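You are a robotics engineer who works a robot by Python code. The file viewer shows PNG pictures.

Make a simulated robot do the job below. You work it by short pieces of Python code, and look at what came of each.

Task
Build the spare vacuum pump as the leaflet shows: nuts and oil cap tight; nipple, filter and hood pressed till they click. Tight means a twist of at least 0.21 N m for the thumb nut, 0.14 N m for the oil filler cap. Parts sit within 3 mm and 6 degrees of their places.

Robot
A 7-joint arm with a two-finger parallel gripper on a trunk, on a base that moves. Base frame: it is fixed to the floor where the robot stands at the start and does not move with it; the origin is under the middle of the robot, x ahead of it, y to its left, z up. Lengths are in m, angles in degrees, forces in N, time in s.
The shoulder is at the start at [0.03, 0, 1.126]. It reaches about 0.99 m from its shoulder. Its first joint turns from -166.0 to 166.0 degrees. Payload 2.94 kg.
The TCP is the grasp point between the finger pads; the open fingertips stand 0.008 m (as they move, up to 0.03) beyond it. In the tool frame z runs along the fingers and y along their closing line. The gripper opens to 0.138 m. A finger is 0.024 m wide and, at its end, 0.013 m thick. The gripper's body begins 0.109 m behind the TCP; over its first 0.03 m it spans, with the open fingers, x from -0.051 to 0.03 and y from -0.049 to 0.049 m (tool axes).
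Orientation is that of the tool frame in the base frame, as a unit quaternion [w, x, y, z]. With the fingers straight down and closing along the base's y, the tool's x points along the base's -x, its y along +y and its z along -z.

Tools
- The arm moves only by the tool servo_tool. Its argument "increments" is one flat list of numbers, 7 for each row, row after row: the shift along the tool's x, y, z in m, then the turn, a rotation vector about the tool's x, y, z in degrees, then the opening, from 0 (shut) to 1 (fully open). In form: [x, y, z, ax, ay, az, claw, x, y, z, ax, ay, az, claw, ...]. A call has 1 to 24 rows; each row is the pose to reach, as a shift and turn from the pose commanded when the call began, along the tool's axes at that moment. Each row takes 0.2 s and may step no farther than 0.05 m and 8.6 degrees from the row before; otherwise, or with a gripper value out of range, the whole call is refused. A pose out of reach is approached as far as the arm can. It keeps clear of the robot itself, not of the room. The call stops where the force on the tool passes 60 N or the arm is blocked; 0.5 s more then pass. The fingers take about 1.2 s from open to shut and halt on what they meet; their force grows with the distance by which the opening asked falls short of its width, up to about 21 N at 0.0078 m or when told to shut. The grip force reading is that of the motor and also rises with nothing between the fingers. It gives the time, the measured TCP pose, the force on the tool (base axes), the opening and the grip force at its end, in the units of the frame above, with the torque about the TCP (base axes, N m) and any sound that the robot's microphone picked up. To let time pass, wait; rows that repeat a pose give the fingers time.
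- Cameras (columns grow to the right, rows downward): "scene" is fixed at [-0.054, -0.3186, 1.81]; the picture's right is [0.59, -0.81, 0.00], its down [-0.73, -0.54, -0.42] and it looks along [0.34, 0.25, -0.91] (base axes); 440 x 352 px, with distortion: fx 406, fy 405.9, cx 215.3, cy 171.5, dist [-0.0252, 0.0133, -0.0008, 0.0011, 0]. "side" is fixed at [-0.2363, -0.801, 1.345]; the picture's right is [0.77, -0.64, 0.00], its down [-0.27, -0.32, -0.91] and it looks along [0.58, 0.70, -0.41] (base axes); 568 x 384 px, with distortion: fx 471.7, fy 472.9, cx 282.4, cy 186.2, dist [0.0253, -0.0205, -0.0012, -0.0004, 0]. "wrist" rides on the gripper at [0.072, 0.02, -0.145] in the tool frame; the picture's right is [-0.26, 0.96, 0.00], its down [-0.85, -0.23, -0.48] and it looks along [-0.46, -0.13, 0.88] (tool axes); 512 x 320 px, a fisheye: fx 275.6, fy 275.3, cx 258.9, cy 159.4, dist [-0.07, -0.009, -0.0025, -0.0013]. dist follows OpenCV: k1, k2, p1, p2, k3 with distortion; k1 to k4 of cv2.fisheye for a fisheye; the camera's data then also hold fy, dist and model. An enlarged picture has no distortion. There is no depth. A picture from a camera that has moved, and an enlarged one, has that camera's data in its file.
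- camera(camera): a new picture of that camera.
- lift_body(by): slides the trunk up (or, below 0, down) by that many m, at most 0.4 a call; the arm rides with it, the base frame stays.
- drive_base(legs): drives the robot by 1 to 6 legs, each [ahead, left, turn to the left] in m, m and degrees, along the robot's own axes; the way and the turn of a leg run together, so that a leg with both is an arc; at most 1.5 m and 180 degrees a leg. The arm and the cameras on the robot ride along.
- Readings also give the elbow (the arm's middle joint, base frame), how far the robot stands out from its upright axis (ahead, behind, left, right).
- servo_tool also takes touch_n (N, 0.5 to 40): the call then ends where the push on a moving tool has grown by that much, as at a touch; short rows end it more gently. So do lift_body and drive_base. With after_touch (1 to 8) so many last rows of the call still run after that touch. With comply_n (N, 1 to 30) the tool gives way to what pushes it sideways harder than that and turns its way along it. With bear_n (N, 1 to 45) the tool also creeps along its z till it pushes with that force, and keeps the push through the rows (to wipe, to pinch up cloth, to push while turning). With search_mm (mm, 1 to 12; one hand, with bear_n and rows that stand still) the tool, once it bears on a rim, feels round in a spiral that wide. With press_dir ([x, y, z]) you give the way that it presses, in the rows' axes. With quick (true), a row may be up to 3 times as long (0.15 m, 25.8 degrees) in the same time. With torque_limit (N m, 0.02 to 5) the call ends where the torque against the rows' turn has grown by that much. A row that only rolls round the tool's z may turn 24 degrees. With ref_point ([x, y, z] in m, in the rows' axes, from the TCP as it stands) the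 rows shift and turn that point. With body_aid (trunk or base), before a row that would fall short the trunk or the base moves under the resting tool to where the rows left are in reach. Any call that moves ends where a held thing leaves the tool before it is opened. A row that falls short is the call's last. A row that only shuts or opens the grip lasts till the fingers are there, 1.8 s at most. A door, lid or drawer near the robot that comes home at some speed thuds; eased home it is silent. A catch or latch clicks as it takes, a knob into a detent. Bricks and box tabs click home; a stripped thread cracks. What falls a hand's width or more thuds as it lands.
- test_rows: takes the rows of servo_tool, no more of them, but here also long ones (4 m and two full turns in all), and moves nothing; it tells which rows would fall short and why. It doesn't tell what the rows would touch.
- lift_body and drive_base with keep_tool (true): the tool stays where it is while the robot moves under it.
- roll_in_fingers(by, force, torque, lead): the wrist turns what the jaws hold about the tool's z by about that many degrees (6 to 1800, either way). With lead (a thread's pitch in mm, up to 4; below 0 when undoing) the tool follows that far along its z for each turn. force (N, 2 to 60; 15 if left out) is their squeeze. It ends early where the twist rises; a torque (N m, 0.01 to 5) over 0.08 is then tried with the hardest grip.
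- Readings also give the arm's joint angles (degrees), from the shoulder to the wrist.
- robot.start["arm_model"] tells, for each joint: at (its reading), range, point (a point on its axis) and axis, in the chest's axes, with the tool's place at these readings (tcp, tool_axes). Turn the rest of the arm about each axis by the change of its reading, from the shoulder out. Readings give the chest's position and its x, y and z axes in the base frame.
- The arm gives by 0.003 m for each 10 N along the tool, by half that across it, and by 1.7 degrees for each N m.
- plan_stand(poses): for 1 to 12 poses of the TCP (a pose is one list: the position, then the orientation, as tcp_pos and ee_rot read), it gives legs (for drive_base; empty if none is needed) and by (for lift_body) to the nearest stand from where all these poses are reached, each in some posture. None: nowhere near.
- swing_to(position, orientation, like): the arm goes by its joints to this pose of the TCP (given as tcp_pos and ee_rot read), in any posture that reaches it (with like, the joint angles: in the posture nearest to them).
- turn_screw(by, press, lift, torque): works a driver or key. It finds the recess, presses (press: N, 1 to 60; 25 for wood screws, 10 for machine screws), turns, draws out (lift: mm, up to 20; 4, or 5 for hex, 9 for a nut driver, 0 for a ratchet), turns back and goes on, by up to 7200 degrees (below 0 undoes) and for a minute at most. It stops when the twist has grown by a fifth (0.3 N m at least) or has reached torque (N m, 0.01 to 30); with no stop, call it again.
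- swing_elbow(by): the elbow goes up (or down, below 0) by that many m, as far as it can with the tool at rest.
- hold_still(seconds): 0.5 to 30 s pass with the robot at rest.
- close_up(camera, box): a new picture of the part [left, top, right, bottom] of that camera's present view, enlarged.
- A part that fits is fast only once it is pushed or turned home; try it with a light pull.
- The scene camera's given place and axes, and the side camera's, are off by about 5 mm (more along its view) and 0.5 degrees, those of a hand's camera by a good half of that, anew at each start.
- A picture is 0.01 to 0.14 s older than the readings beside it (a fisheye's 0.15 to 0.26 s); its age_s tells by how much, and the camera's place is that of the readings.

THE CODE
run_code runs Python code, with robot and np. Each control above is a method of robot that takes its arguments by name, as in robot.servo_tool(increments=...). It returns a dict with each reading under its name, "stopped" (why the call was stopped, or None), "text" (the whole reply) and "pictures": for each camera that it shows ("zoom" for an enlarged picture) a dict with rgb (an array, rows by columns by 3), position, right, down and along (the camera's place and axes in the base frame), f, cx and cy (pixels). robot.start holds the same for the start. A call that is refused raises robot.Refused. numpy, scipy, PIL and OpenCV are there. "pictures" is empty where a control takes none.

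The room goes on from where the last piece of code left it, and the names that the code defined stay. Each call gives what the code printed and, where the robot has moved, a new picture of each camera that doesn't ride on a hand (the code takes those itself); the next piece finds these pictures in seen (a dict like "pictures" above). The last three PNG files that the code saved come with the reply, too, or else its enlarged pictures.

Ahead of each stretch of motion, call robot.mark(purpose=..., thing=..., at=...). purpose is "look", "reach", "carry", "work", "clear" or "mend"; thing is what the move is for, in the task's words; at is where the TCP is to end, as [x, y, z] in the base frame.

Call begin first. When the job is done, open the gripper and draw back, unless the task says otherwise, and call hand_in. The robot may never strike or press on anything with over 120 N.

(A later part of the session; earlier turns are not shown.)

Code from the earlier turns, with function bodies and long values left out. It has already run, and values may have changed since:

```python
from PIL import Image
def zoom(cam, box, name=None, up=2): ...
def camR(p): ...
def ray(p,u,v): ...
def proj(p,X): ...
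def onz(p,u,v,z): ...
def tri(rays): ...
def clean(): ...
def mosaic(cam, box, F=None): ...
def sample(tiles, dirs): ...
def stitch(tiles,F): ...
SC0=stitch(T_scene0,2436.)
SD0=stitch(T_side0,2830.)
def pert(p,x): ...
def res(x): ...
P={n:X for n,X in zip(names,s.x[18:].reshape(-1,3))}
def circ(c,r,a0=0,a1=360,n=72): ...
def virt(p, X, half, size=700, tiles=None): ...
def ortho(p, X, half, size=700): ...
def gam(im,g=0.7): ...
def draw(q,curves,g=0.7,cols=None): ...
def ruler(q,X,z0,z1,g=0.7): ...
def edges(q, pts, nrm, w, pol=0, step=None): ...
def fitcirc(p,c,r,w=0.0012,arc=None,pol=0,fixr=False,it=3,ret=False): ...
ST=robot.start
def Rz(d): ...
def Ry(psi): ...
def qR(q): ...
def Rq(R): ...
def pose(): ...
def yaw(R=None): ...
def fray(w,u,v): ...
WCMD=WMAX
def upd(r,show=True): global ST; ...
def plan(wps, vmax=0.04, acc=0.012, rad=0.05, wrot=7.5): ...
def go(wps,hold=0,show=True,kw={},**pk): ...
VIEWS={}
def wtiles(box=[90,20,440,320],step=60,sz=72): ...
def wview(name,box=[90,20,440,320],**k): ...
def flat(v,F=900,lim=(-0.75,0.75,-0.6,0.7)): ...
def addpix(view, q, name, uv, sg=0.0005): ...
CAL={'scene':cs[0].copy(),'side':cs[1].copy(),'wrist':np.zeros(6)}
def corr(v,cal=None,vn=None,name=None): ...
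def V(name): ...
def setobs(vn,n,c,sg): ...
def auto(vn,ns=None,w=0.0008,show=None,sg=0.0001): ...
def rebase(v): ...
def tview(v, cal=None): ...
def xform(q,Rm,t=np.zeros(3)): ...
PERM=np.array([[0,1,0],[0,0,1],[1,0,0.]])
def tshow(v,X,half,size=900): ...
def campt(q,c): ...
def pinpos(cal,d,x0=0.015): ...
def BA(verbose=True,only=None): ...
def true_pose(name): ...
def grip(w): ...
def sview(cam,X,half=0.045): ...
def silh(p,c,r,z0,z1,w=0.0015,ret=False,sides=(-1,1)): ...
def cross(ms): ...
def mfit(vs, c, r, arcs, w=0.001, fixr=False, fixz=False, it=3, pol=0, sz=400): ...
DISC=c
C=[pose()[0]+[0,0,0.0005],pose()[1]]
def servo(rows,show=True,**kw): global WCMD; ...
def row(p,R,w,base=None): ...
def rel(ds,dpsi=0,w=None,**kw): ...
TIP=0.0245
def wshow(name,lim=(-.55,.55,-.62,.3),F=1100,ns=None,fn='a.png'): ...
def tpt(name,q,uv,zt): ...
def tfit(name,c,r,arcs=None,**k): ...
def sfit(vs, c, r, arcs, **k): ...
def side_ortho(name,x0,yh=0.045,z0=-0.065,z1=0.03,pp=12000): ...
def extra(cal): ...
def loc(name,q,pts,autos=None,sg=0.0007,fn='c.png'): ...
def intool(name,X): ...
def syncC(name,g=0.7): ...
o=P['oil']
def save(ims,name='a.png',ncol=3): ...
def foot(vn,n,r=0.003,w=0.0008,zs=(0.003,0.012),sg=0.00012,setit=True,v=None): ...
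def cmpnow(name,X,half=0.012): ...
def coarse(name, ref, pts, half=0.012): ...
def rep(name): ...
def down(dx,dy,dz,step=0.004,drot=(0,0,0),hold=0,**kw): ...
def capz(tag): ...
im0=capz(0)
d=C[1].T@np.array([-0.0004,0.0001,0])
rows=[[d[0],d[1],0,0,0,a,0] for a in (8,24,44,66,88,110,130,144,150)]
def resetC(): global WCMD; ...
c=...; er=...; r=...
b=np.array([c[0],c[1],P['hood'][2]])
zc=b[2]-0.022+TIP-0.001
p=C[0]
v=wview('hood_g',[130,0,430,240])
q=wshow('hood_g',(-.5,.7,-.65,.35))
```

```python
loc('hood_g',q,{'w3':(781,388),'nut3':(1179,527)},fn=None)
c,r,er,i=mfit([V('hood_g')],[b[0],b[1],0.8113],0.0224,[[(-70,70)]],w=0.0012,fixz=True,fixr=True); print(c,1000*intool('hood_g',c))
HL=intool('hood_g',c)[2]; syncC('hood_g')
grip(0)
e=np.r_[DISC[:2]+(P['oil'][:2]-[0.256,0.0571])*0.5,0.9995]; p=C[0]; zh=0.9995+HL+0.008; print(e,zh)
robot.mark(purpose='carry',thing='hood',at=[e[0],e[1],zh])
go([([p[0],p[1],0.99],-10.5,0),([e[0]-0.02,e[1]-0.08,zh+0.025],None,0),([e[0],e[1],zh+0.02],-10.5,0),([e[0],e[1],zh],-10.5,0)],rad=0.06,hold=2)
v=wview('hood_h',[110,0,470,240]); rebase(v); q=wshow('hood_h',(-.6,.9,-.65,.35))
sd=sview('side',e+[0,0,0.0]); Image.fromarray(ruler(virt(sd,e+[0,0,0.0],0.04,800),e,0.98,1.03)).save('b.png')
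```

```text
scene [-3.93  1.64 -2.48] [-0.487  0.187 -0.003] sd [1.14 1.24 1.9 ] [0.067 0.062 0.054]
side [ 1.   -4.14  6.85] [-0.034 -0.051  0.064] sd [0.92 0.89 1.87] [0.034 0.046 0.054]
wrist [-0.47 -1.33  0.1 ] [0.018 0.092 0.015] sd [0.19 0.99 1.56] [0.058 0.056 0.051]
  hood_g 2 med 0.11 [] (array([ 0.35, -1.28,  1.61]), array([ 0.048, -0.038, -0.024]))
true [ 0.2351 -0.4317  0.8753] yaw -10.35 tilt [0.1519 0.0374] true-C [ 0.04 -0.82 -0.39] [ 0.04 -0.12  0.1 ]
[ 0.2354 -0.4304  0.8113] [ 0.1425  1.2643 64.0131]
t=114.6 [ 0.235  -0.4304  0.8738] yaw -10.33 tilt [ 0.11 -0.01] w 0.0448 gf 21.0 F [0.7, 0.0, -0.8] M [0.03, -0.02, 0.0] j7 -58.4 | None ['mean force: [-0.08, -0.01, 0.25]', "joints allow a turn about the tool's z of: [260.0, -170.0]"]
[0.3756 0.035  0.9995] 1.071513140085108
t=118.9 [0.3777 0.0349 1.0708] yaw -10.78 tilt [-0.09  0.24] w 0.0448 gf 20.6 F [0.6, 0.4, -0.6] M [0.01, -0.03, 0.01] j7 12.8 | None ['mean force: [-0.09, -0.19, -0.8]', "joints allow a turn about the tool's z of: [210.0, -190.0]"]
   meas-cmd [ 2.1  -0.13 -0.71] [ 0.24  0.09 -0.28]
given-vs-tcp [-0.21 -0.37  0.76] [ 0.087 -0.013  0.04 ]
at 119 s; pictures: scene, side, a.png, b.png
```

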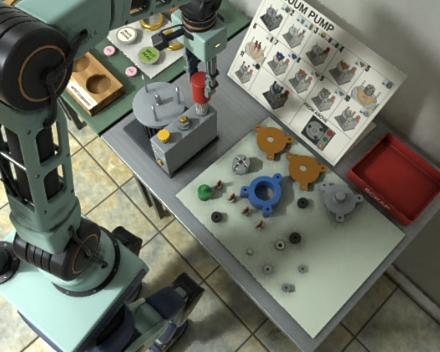

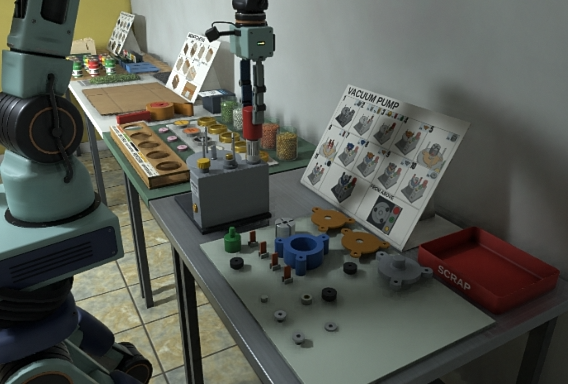

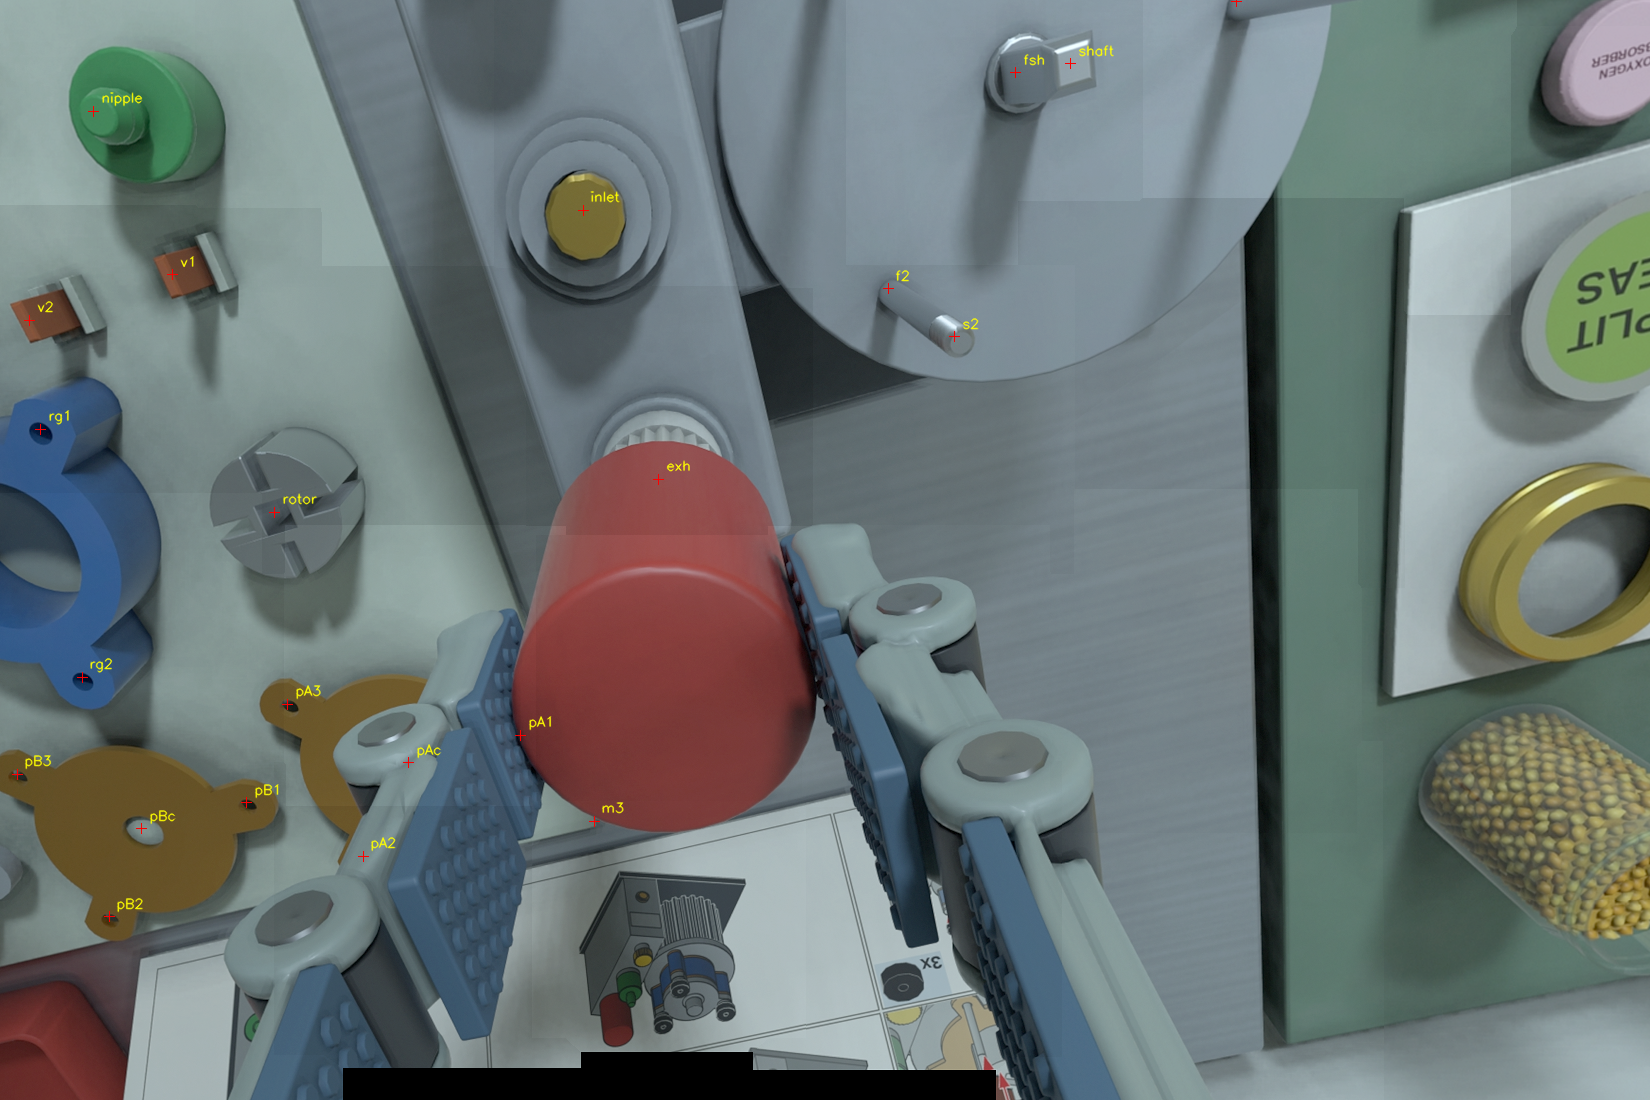

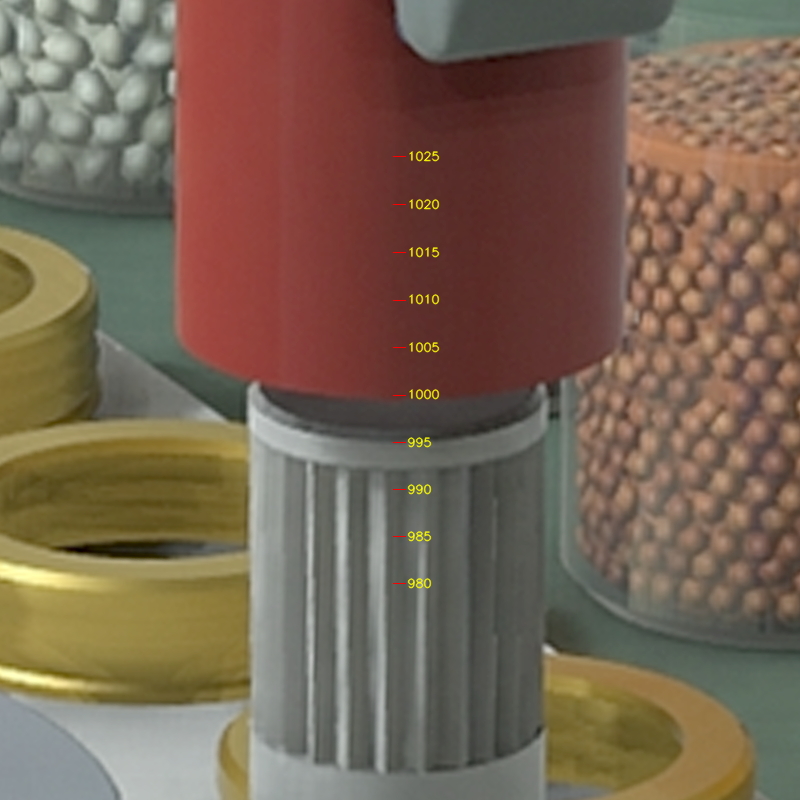

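```python
loc('hood_h',q,{'inlet':(585,213),'rg1':(40,433),'rg2':(82,681),'rotor':(275,515),'f2':(894,292),'s2':(959,341)},autos=['inlet','rg1','rg2','rotor'],fn=None)
foot('hood_h','f2'); BA(only=['hood_h']); p,R=rep('hood_h')
sd=dict(V('side'),tiles=sd['tiles']); sc=sview('scene',e,0.035)
def rim(vs,c,r,arcs,**k):
    c,r,er,ims=mfit(vs,c,r,arcs,**k); c,r,er,ims=mfit(vs,c,r,arcs,**dict(k,w=0.0007)); return c,r,er,ims
c,r,er,i=rim([V('hood_h'),sd,sc],p+R@[0,0,0.064],0.0225,[[(-70,70)],[(-80,80)],[(-80,50)]],w=0.0018); print('hood',c,r,er)
c2,r2,er,i2=rim([V('hood_h'),V('side'),V('scene')],[e[0],e[1],0.9435],0.0174,[[(-50,50)],[(-75,75)],[(-75,75)]],w=0.001); print('disc',c2,r2,er)
save(i+i2,'a.png',3); print(1000*(c2-c))
```

```text
scene [-4.33  1.47 -2.28] [-0.474  0.169 -0.012] sd [1.13 1.24 1.89] [0.066 0.062 0.053]
side [ 0.63 -4.26  6.91] [-0.033 -0.061  0.052] sd [0.91 0.88 1.86] [0.034 0.046 0.052]
wrist [-0.48 -1.43  0.09] [0.023 0.099 0.028] sd [0.19 0.99 1.56] [0.057 0.054 0.05 ]
  hood_h 6 med 0.11 [] (array([-0.84, -0.12, -1.13]), array([ 0.034,  0.039, -0.045]))
true [0.3769 0.0348 1.0697] yaw -10.83 tilt [-0.1311  0.273 ] true-C [ 0.52 -0.2  -1.59] [ 0.2   0.1  -0.24]
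scene [-4.26  1.51 -2.25] [-0.476  0.173 -0.011] sd [1.12 1.23 1.89] [0.066 0.061 0.053]
side [ 0.67 -4.27  6.91] [-0.032 -0.059  0.054] sd [0.91 0.88 1.86] [0.034 0.046 0.052]
wrist [-0.47 -1.43  0.1 ] [0.023 0.099 0.028] sd [0.19 0.99 1.56] [0.057 0.054 0.05 ]
  hood_h 6 med 0.08 [] (array([-0.84, -0.15, -1.03]), array([ 0.047,  0.03 , -0.059]))
true [0.3769 0.0348 1.0698] yaw -10.84 tilt [-0.12  0.29] true-C [ 0.52 -0.23 -1.49] [ 0.21  0.1  -0.26]
hood [0.3765 0.0355 1.0068] 0.022436111445108233 0.033225618871872295
disc [0.3757 0.0357 0.9435] 0.017126449269867058 0.04705896349016738
[ -0.788    0.2093 -63.267 ]
at 119 s; pictures: a.png
```

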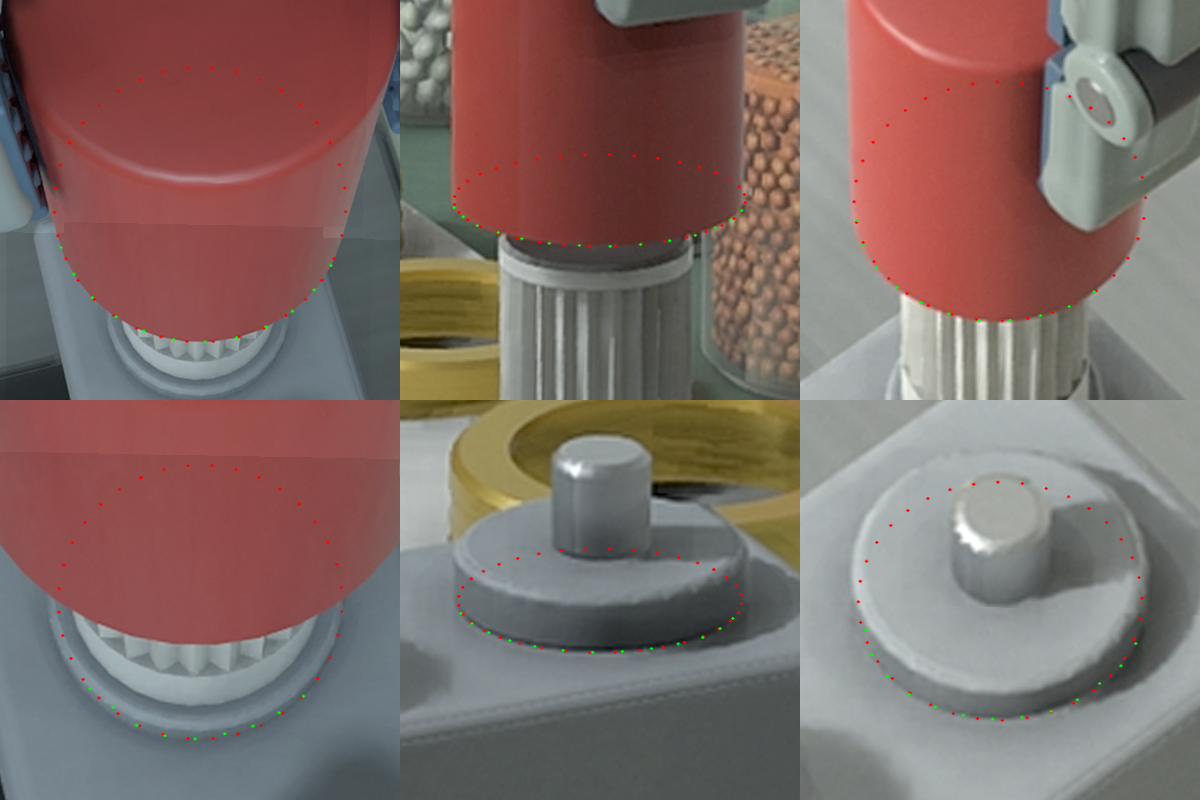

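```python
robot.mark(purpose='work',thing='hood',at=[0.376,0.035,1.006])
r=down(-0.0006,0.0001,-0.067,step=0.005,touch_n=10)
sd=sview('side',c2+[0,0,0.02]); Image.fromarray(gam(virt(sd,c2+[0,0,0.02],0.04,700)['rgb'])).save('b.png')
```

```text
t=122.1 [0.3764 0.0356 1.0072] yaw -10.78 tilt [-0.09  0.24] w 0.0448 gf 20.6 F [-1.6, 3.4, 5.4] M [0.0, 0.07, 0.0] j7 12.0 | None ["joints allow a turn about the tool's z of: [210.0, -240.0]", 'heard: snap']
at 122 s; pictures: scene, side, b.png
```

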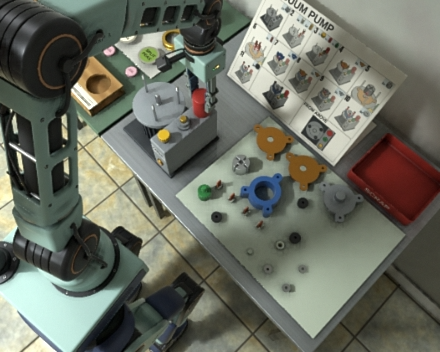

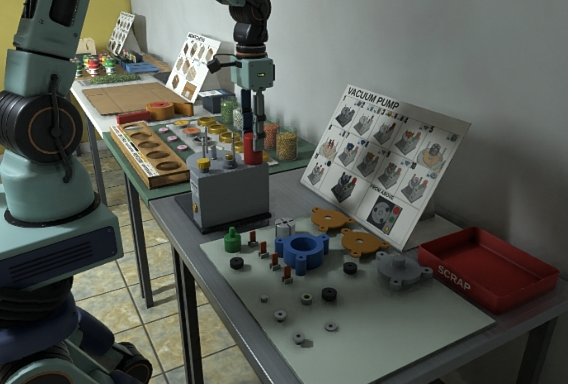

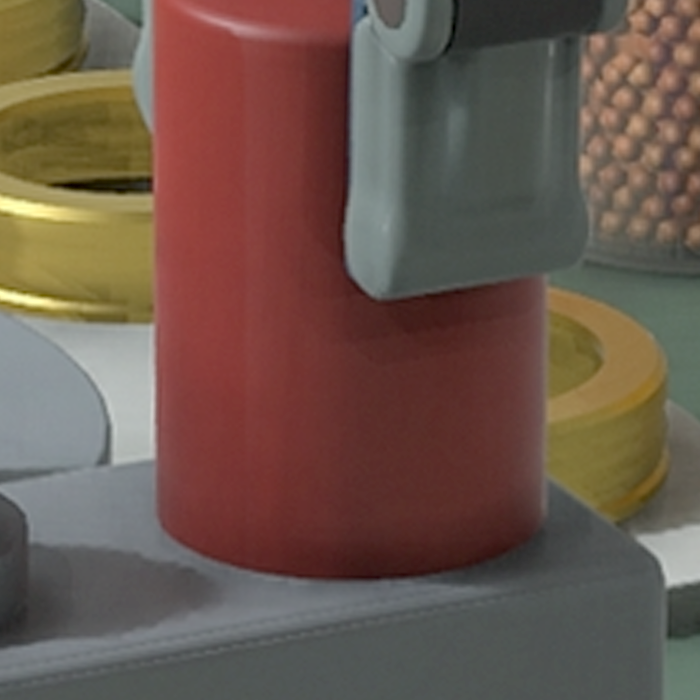

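```python
z0=pose()[0][2]
r=rel([[-0.0002,0.0004,0.0016],[-0.0002,0.0004,0.003],[-0.0002,0.0004,0.003],[-0.0002,0.0004,0.003]])
print('rise',pose()[0][2]-z0)
c,r_,er,i=rim([V('scene'),V('side'),V('inlet_h'),V('oil_h2')],[P['nipple'][0],P['nipple'][1],0.8113],0.0178,[[(-70,70)]]*4,w=0.0015); print(c,r_,er,P['nipple']); NIP=c; save(i,'a.png',4)
```

```text
t=123.0 [0.3764 0.0356 1.0072] yaw -10.78 tilt [-0.09  0.24] w 0.0448 gf 20.2 F [-1.1, 2.0, 0.5] M [0.01, -0.04, 0.01] j7 12.0 | None ['mean force: [-1.67, 2.12, 0.1]', "joints allow a turn about the tool's z of: [210.0, -240.0]"]
rise 0.0
[ 0.238  -0.0715  0.8113] 0.017850989654024502 0.017261052813064774 [ 0.2374 -0.0725  0.8623]
at 123 s; pictures: scene, side, a.png
```

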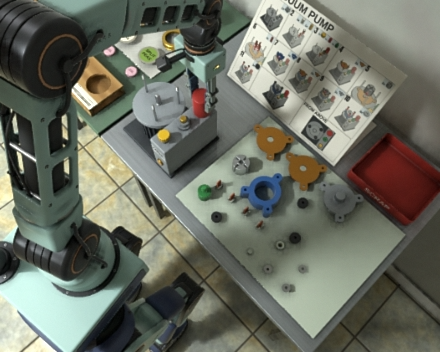

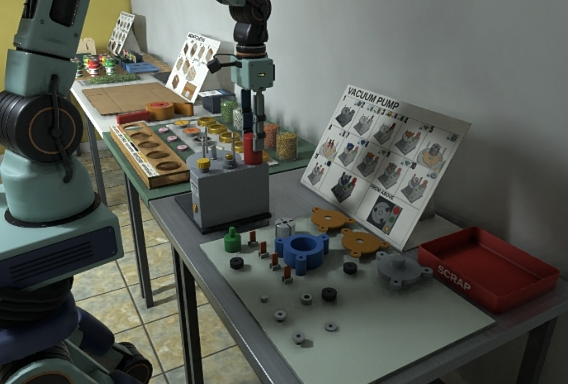

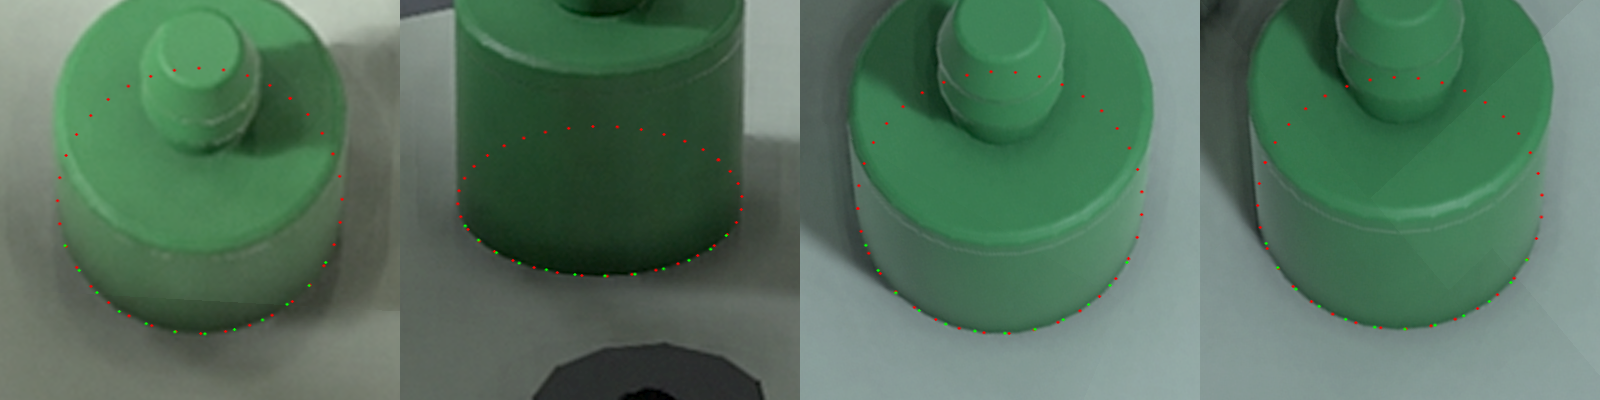

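```python
r=rel([[0,0,0.0013]]*3)
if r['mean force'][2]<-1.2 and pose()[0][2]-z0<0.001:
    robot.mark(purpose='clear',thing='hood',at=[0.376,0.035,1.06])
    grip(0.058); C[0]=C[0]+0.5*(pose()[0]-C[0])
    b=NIP; zc=0.8445
    robot.mark(purpose='reach',thing='inlet nipple',at=[b[0],b[1],zc])
    p=C[0]
    go([([p[0],p[1],1.07],-10.5,0.058),([b[0]+0.01,b[1]-0.005,1.04],-10.5,0.05),([b[0],b[1],0.94],-10.5,0.049),([b[0],b[1],zc],-10.5,0.049)],rad=0.04,hold=2)
    v=wview('nip_g',[100,0,400,240]); rebase(v); q=wshow('nip_g',(-.65,.55,-.65,.35))
```

```text
t=123.7 [0.3765 0.0356 1.0072] yaw -10.78 tilt [-0.09  0.24] w 0.0448 gf 20.7 F [-0.7, 2.3, -3.0] M [-0.03, 0.01, 0.03] j7 12.0 | None ['mean force: [-1.37, 2.05, -4.56]', "joints allow a turn about the tool's z of: [210.0, -240.0]"]
t=124.7 [0.3765 0.0355 1.0072] yaw -10.78 tilt [-0.09  0.24] w 0.0579 gf 0.0 F [0.4, 0.1, -0.1] M [0.02, -0.02, 0.0] j7 12.1 | None ['mean force: [-0.12, 0.51, -0.42]', "joints allow a turn about the tool's z of: [210.0, -240.0]"]
t=128.1 [ 0.2382 -0.0705  0.8466] yaw -10.67 tilt [-0.02 -0.23] w 0.0489 gf 0.0 F [-0.1, 0.4, 0.6] M [0.01, 0.02, 0.01] j7 -13.7 | None ['mean force: [-0.04, 0.5, 0.02]', "joints allow a turn about the tool's z of: [240.0, -230.0]"]
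   meas-cmd [0.15 1.   2.1 ] [-0.23  0.02 -0.17]
given-vs-tcp [ 0.03 -0.22 -1.39] [-0.008  0.162  0.196]
at 128 s; pictures: scene, side, a.png
```

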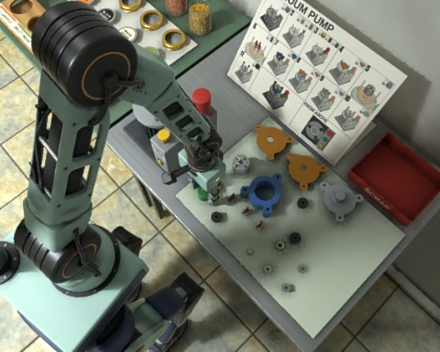

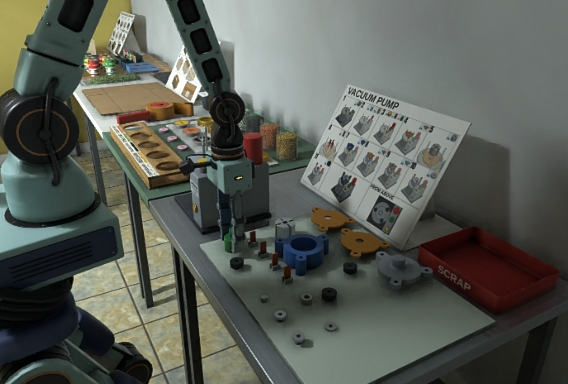

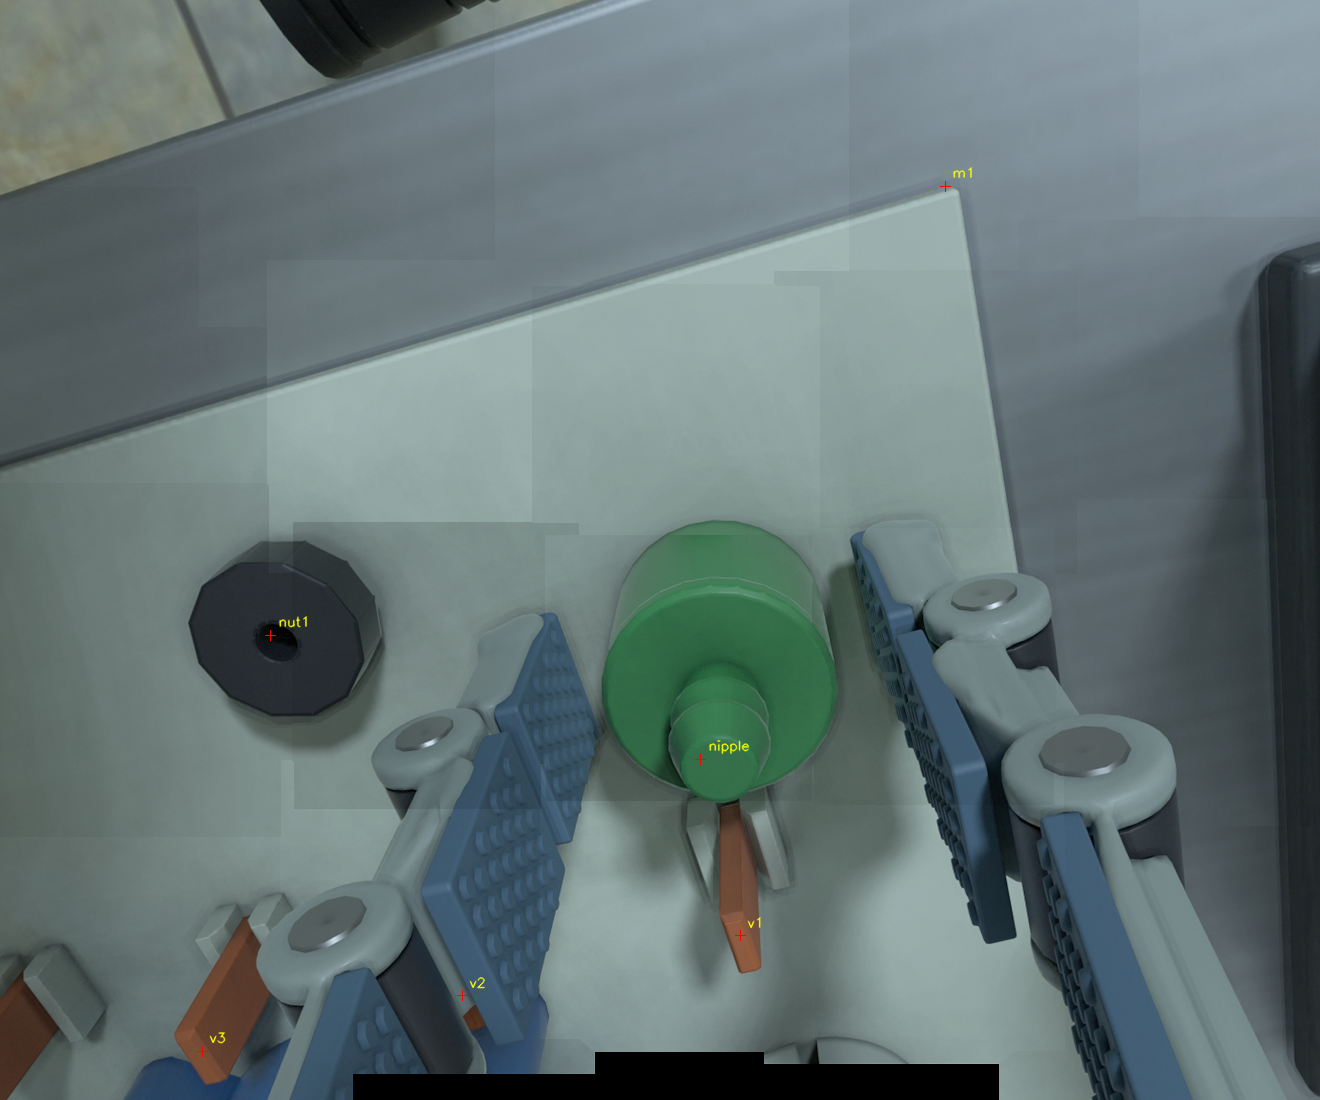

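```python
grip(0)
i_=P['inlet']; p=C[0]; zh=1.015
robot.mark(purpose='carry',thing='inlet nipple',at=[i_[0],i_[1],zh])
go([([p[0],p[1],1.0],-10.5,0),([p[0]+0.02,p[1]+0.02,1.045],None,0),([i_[0],i_[1],1.045],-10.5,0),([i_[0],i_[1],zh],-10.5,0)],rad=0.04,hold=2)
v=wview('nip_h',[110,0,470,240]); rebase(v); q=wshow('nip_h',(-.6,.9,-.65,.35))
sd=sview('side',i_+[0,0,0.015]); Image.fromarray(ruler(virt(sd,i_+[0,0,0.015],0.035,700),i_,0.95,1.0)).save('b.png')
```

```text
t=128.8 [ 0.2383 -0.0705  0.8466] yaw -10.67 tilt [-0.02 -0.23] w 0.036 gf 21.0 F [-1.1, -0.7, 0.2] M [-0.02, 0.01, 0.01] j7 -13.7 | None ['mean force: [0.07, -0.04, 0.33]', "joints allow a turn about the tool's z of: [240.0, -230.0]"]
t=131.7 [0.318  0.0478 1.0156] yaw -10.67 tilt [0.02 0.23] w 0.036 gf 21.1 F [0.6, -0.6, -0.3] M [-0.01, 0.0, -0.03] j7 16.0 | None ['mean force: [0.33, -0.31, 0.15]', "joints allow a turn about the tool's z of: [160.0, -190.0]"]
   meas-cmd [0.91 0.69 0.6 ] [ 0.23 -0.02 -0.17]
given-vs-tcp [ 0.34 -0.27  0.6 ] [-0.065  0.073  0.173]
at 132 s; pictures: scene, side, a.png, b.png
```

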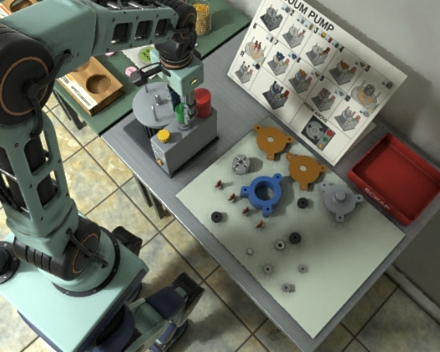

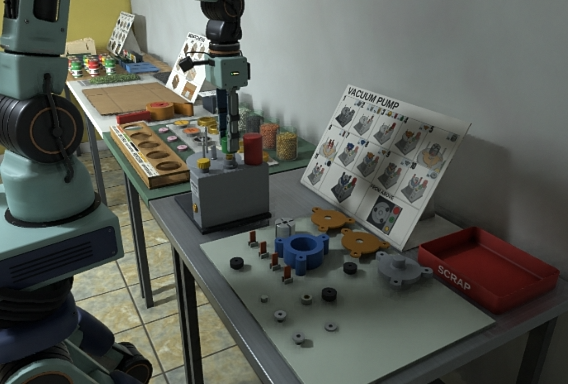

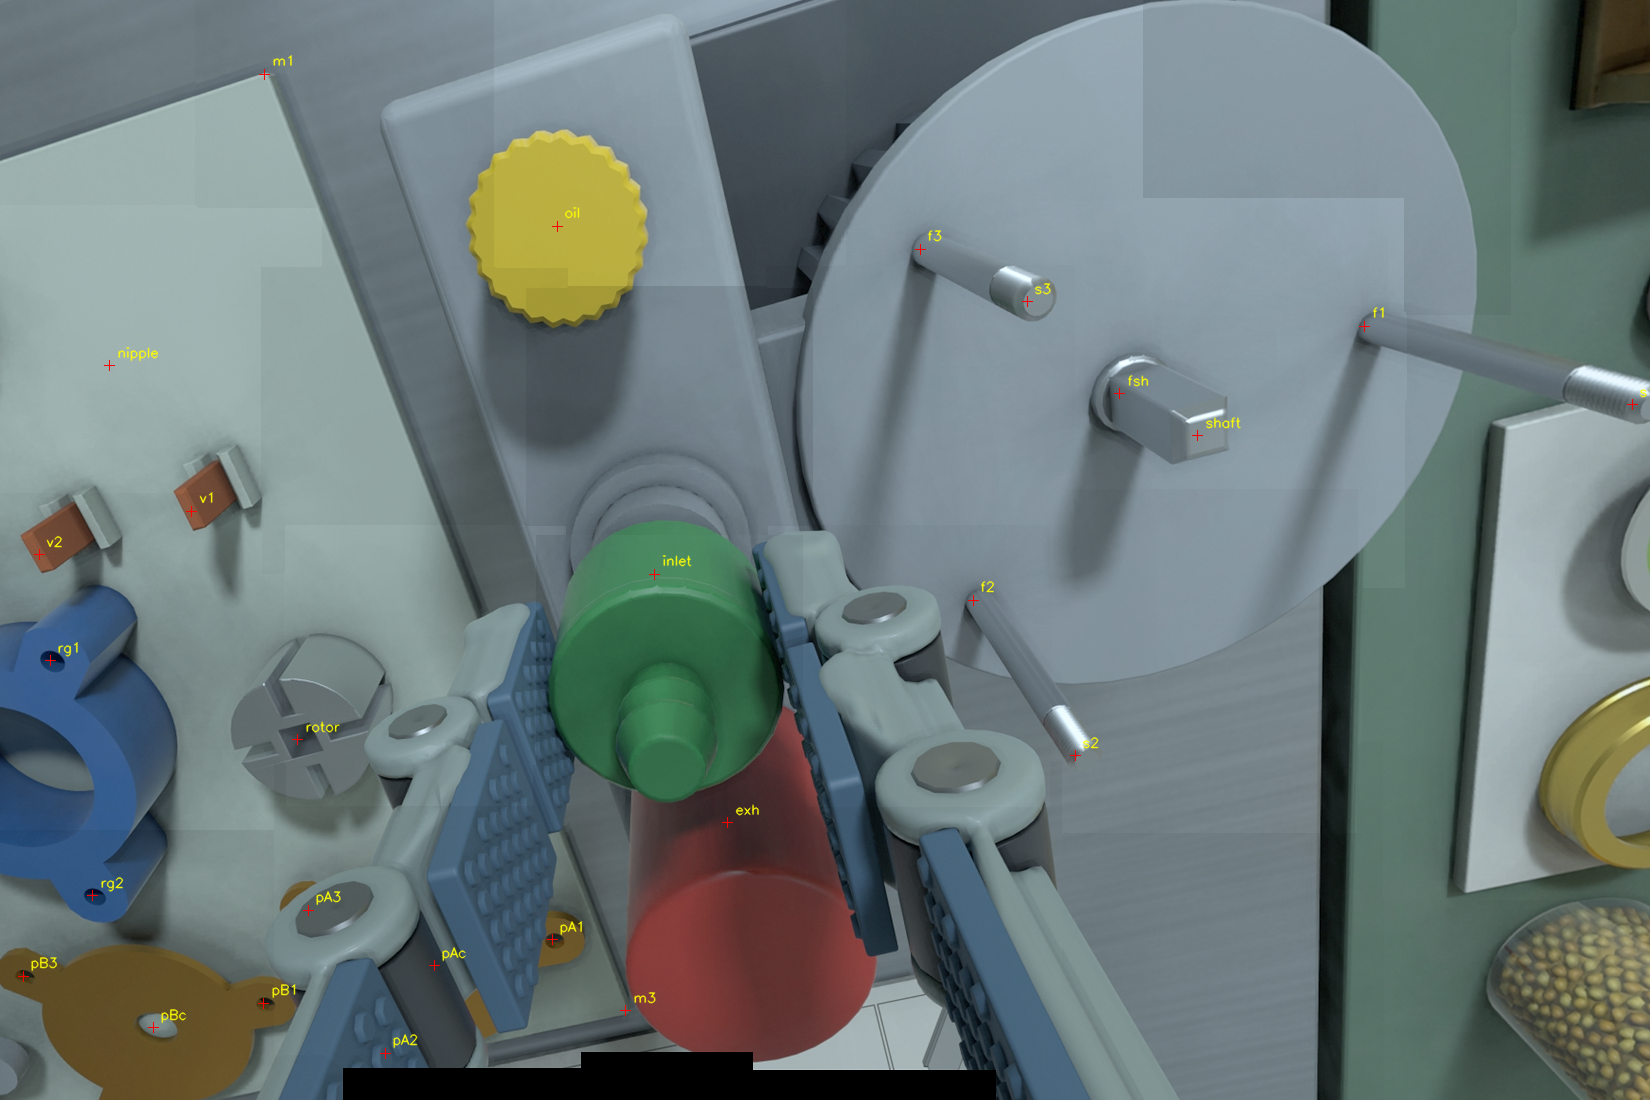

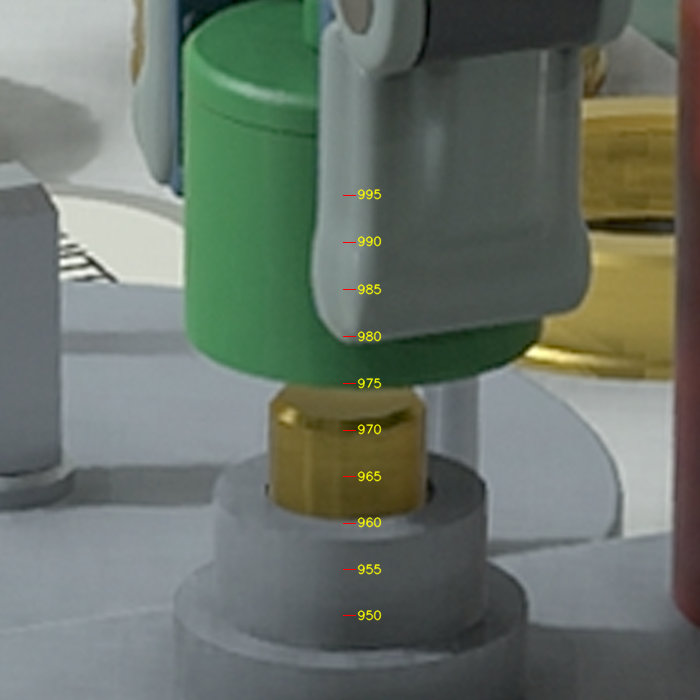

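```python
for n,uv in {'rg1':(52,661),'rg2':(95,897),'f3':(927,250),'f2':(981,603),'f1':(1375,329),'s3':(1038,300)}.items(): addpix('nip_h',q,n,uv,0.0007)
BA(False); ims=auto('nip_h',['rg1','rg2'])+[foot('nip_h',n) for n in ('f1','f2','f3')]; BA(only=['nip_h']); p,R=rep('nip_h')
sd=dict(V('side'),tiles=sd['tiles']); sc=sview('scene',i_+[0,0,0.015],0.03)
c,r,er,i=rim([V('nip_h'),sd,sc],p+R@[0,0,0.0338],0.0178,[[(-70,70)],[(-80,70)],[(-80,-10)]],w=0.0018); print('nip',c,r,er,1000*(P['inlet']-c))
save(i,'a.png',3); save(ims,'c.png',6)
```

```text
scene [-4.43  1.39 -2.03] [-0.466  0.169 -0.008] sd [1.11 1.22 1.88] [0.065 0.061 0.052]
side [ 0.49 -4.37  6.96] [-0.029 -0.062  0.054] sd [0.9  0.88 1.86] [0.034 0.046 0.051]
wrist [-0.47 -1.51  0.06] [0.025 0.1   0.029] sd [0.19 0.98 1.56] [0.056 0.053 0.049]
  nip_h 6 med 0.04 [] (array([-0.31, -0.9 , -0.82]), array([-0.027,  0.012, -0.013]))
true [0.3177 0.0469 1.0148] yaw -10.68 tilt [0.01 0.2 ] true-C [ 0.28 -0.45 -0.43] [ 0.13 -0.   -0.13]
nip [0.3187 0.0473 0.9808] 0.017892238672137337 0.03218687667559633 [ -1.6341   0.0216 -17.2128]
at 132 s; pictures: a.png, c.png
```

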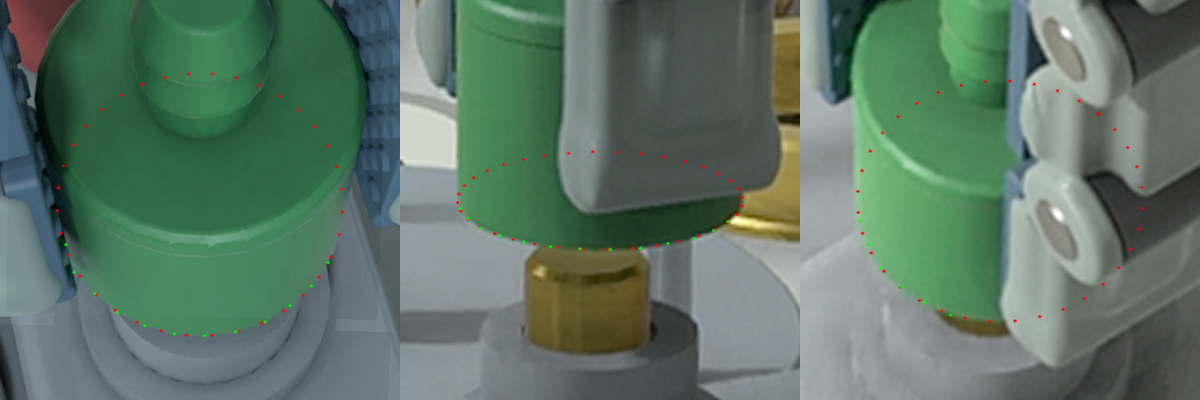

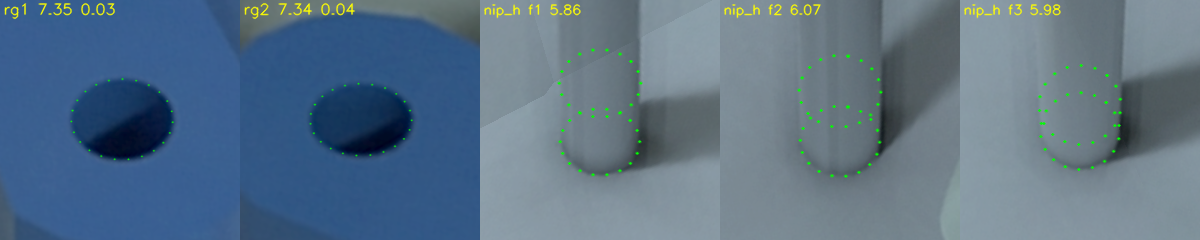

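```python
robot.mark(purpose='work',thing='inlet nipple',at=[0.3165,0.047,0.986])
r=down(-0.0016,0.0,-0.033,step=0.004,touch_n=12)
sd=sview('side',i_+[0,0,0.0]); Image.fromarray(ruler(virt(sd,i_+[0,0,0.0],0.035,700),i_,0.94,1.0)).save('b.png')
```

```text
t=133.8 [0.317  0.0471 0.9869] yaw -10.67 tilt [0.01 0.11] w 0.036 gf 21.2 F [-0.8, -0.4, 8.9] M [-0.06, 0.07, 0.02] j7 15.6 | None ["joints allow a turn about the tool's z of: [210.0, -200.0]", 'heard: snap']
at 134 s; pictures: scene, side, b.png
```

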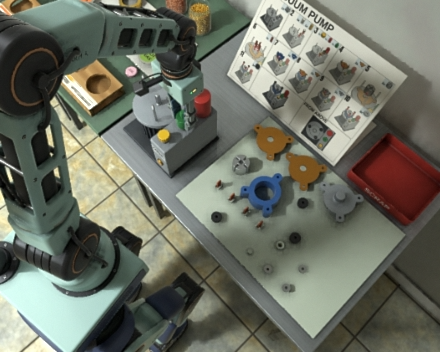

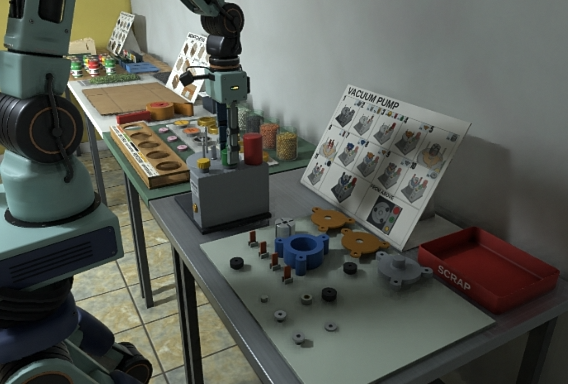

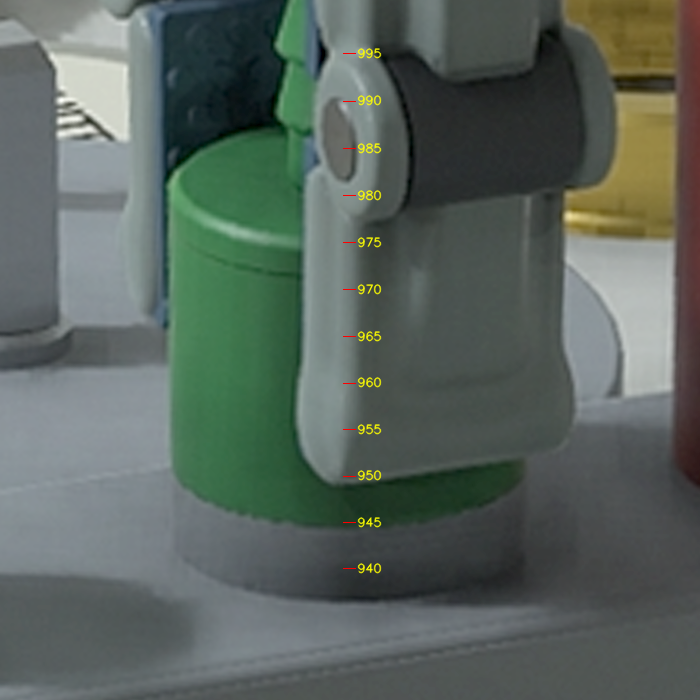

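```python
z0=pose()[0][2]
r=rel([[0,0,0.002],[0,0,0.0042],[0,0,0.0042],[0,0,0.0042]]); print('rise',pose()[0][2]-z0)
# finger pins against opening
dat=[]
for n in ('inlet_h','exh_h','brass_g','nip_h','cap_g','filter_g','nip_g','hood_g','start'):
    w_=VIEWS[n].get('width',0.1381); tf=xform(tview(VIEWS[n]),PERM)
    zg=-0.0125-(0.06-np.sqrt(0.06**2-(w_/2-0.025)**2))
    best=min((fitcirc(tf,[w_/2+0.0138,zg+dz,0.012],0.0041,w=0.001) for dz in (-0.003,-0.001,0.001,0.003)),key=lambda t:t[2]+abs(t[1]-0.0041)*300)
    print(n,w_,np.round(best[0]*1000,2),round(best[1]*1000,2),round(best[2],2)); dat.append((w_,*best[0][:2]))
def circum(a,b,c):
    A=2*np.array([b-a,c-a])[:,:2]; x=np.linalg.solve(A,[b[:2]@b[:2]-a[:2]@a[:2],c[:2]@c[:2]-a[:2]@a[:2]]); return x,np.linalg.norm(a[:2]-x)
for g in (['f1','f2','f3'],['pA1','pA2','pA3'],['pB1','pB2','pB3'],['cv1','cv2','cv3'],['rg2','rg3','rg1']):
    x,r_=circum(*[P[n] for n in g]); print(g,x,round(r_*1000,2),[round(float(np.degrees(np.arctan2(*(P[n][:2]-x)[::-1]))),2) for n in g],P[g[0]][2])
print(P['pAc'],P['pBc'],P['shaft'],P['rotor'])
scq=pert(SC0,CAL['scene']); sdq=pert(SD0,CAL['side'])
LF=[tri([ray(scq,*a),ray(sdq,*b)])[0] for a,b in [((647,62),(750,372)),((1290,611),(1360,785)),((1733,68),(1773,22))]]; print(LF)
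cA=np.r_[circum(P['pA1'],P['pA2'],P['pA3'])[0],P['pA1'][2]]
save([gam(ortho(V('scene'),cA,0.07,650)),ruler(virt(V('side'),cA,0.07,650),cA,0.81,0.84),gam(virt(V('start'),cA,0.07,650)['rgb'])],'a.png')
```

```text
t=134.7 [0.317  0.0471 0.9869] yaw -10.67 tilt [0.01 0.11] w 0.036 gf 21.3 F [-0.3, 0.2, -1.5] M [-0.03, -0.02, -0.03] j7 15.6 | None ['mean force: [0.79, 0.58, -1.68]', "joints allow a turn about the tool's z of: [210.0, -200.0]"]
rise 0.0
inlet_h 0.0155 [ 21.64 -17.6   12.  ] 4.11 0.14
exh_h 0.0291 [ 28.45 -14.65  12.  ] 4.18 0.15
brass_g 0.0297 [ 29.31 -10.27  12.  ] 4.04 0.02
nip_h 0.036 [ 32.1  -10.03  12.  ] 4.03 0.04
cap_g 0.0395 [ 34.43 -10.02  12.  ] 4.04 0.02
filter_g 0.0457 [37.61 -9.99 12.  ] 4.01 0.03
nip_g 0.0489 [ 39.28 -10.19  12.  ] 4.06 0.03
hood_g 0.0597 [ 44.6  -11.63  12.  ] 4.32 0.06
start 0.1381 [ 84.26 -32.73  12.  ] 4.34 0.09
['f1', 'f2', 'f3'] [0.3352 0.1432] 50.67 [79.42, -51.85, -149.36] 0.9286344916818381
['pA1', 'pA2', 'pA3'] [ 0.4705 -0.1261] 50.68 [79.31, -51.85, -149.33] 0.8293162756088442
['pB1', 'pB2', 'pB3'] [ 0.4485 -0.2441] 50.7 [79.44, -51.97, -149.32] 0.8292559907202742
['cv1', 'cv2', 'cv3'] [ 0.4263 -0.3623] 50.65 [79.29, -51.93, -149.3] 0.8352489187068607
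['rg2', 'rg3', 'rg1'] [ 0.3281 -0.1972] 50.63 [-7.3, -138.61, 123.9] 0.8473324825317982
[ 0.471  -0.1236  0.8293] [ 0.4489 -0.2416  0.8293] [0.3362 0.146  0.9636] [ 0.3578 -0.1024  0.8469]
[array([0.5922, 0.1084, 0.8061]), array([ 0.5147, -0.3056,  0.8077]), array([ 0.6622, -0.3325,  1.0678])]
at 135 s; pictures: scene, side, a.png
```

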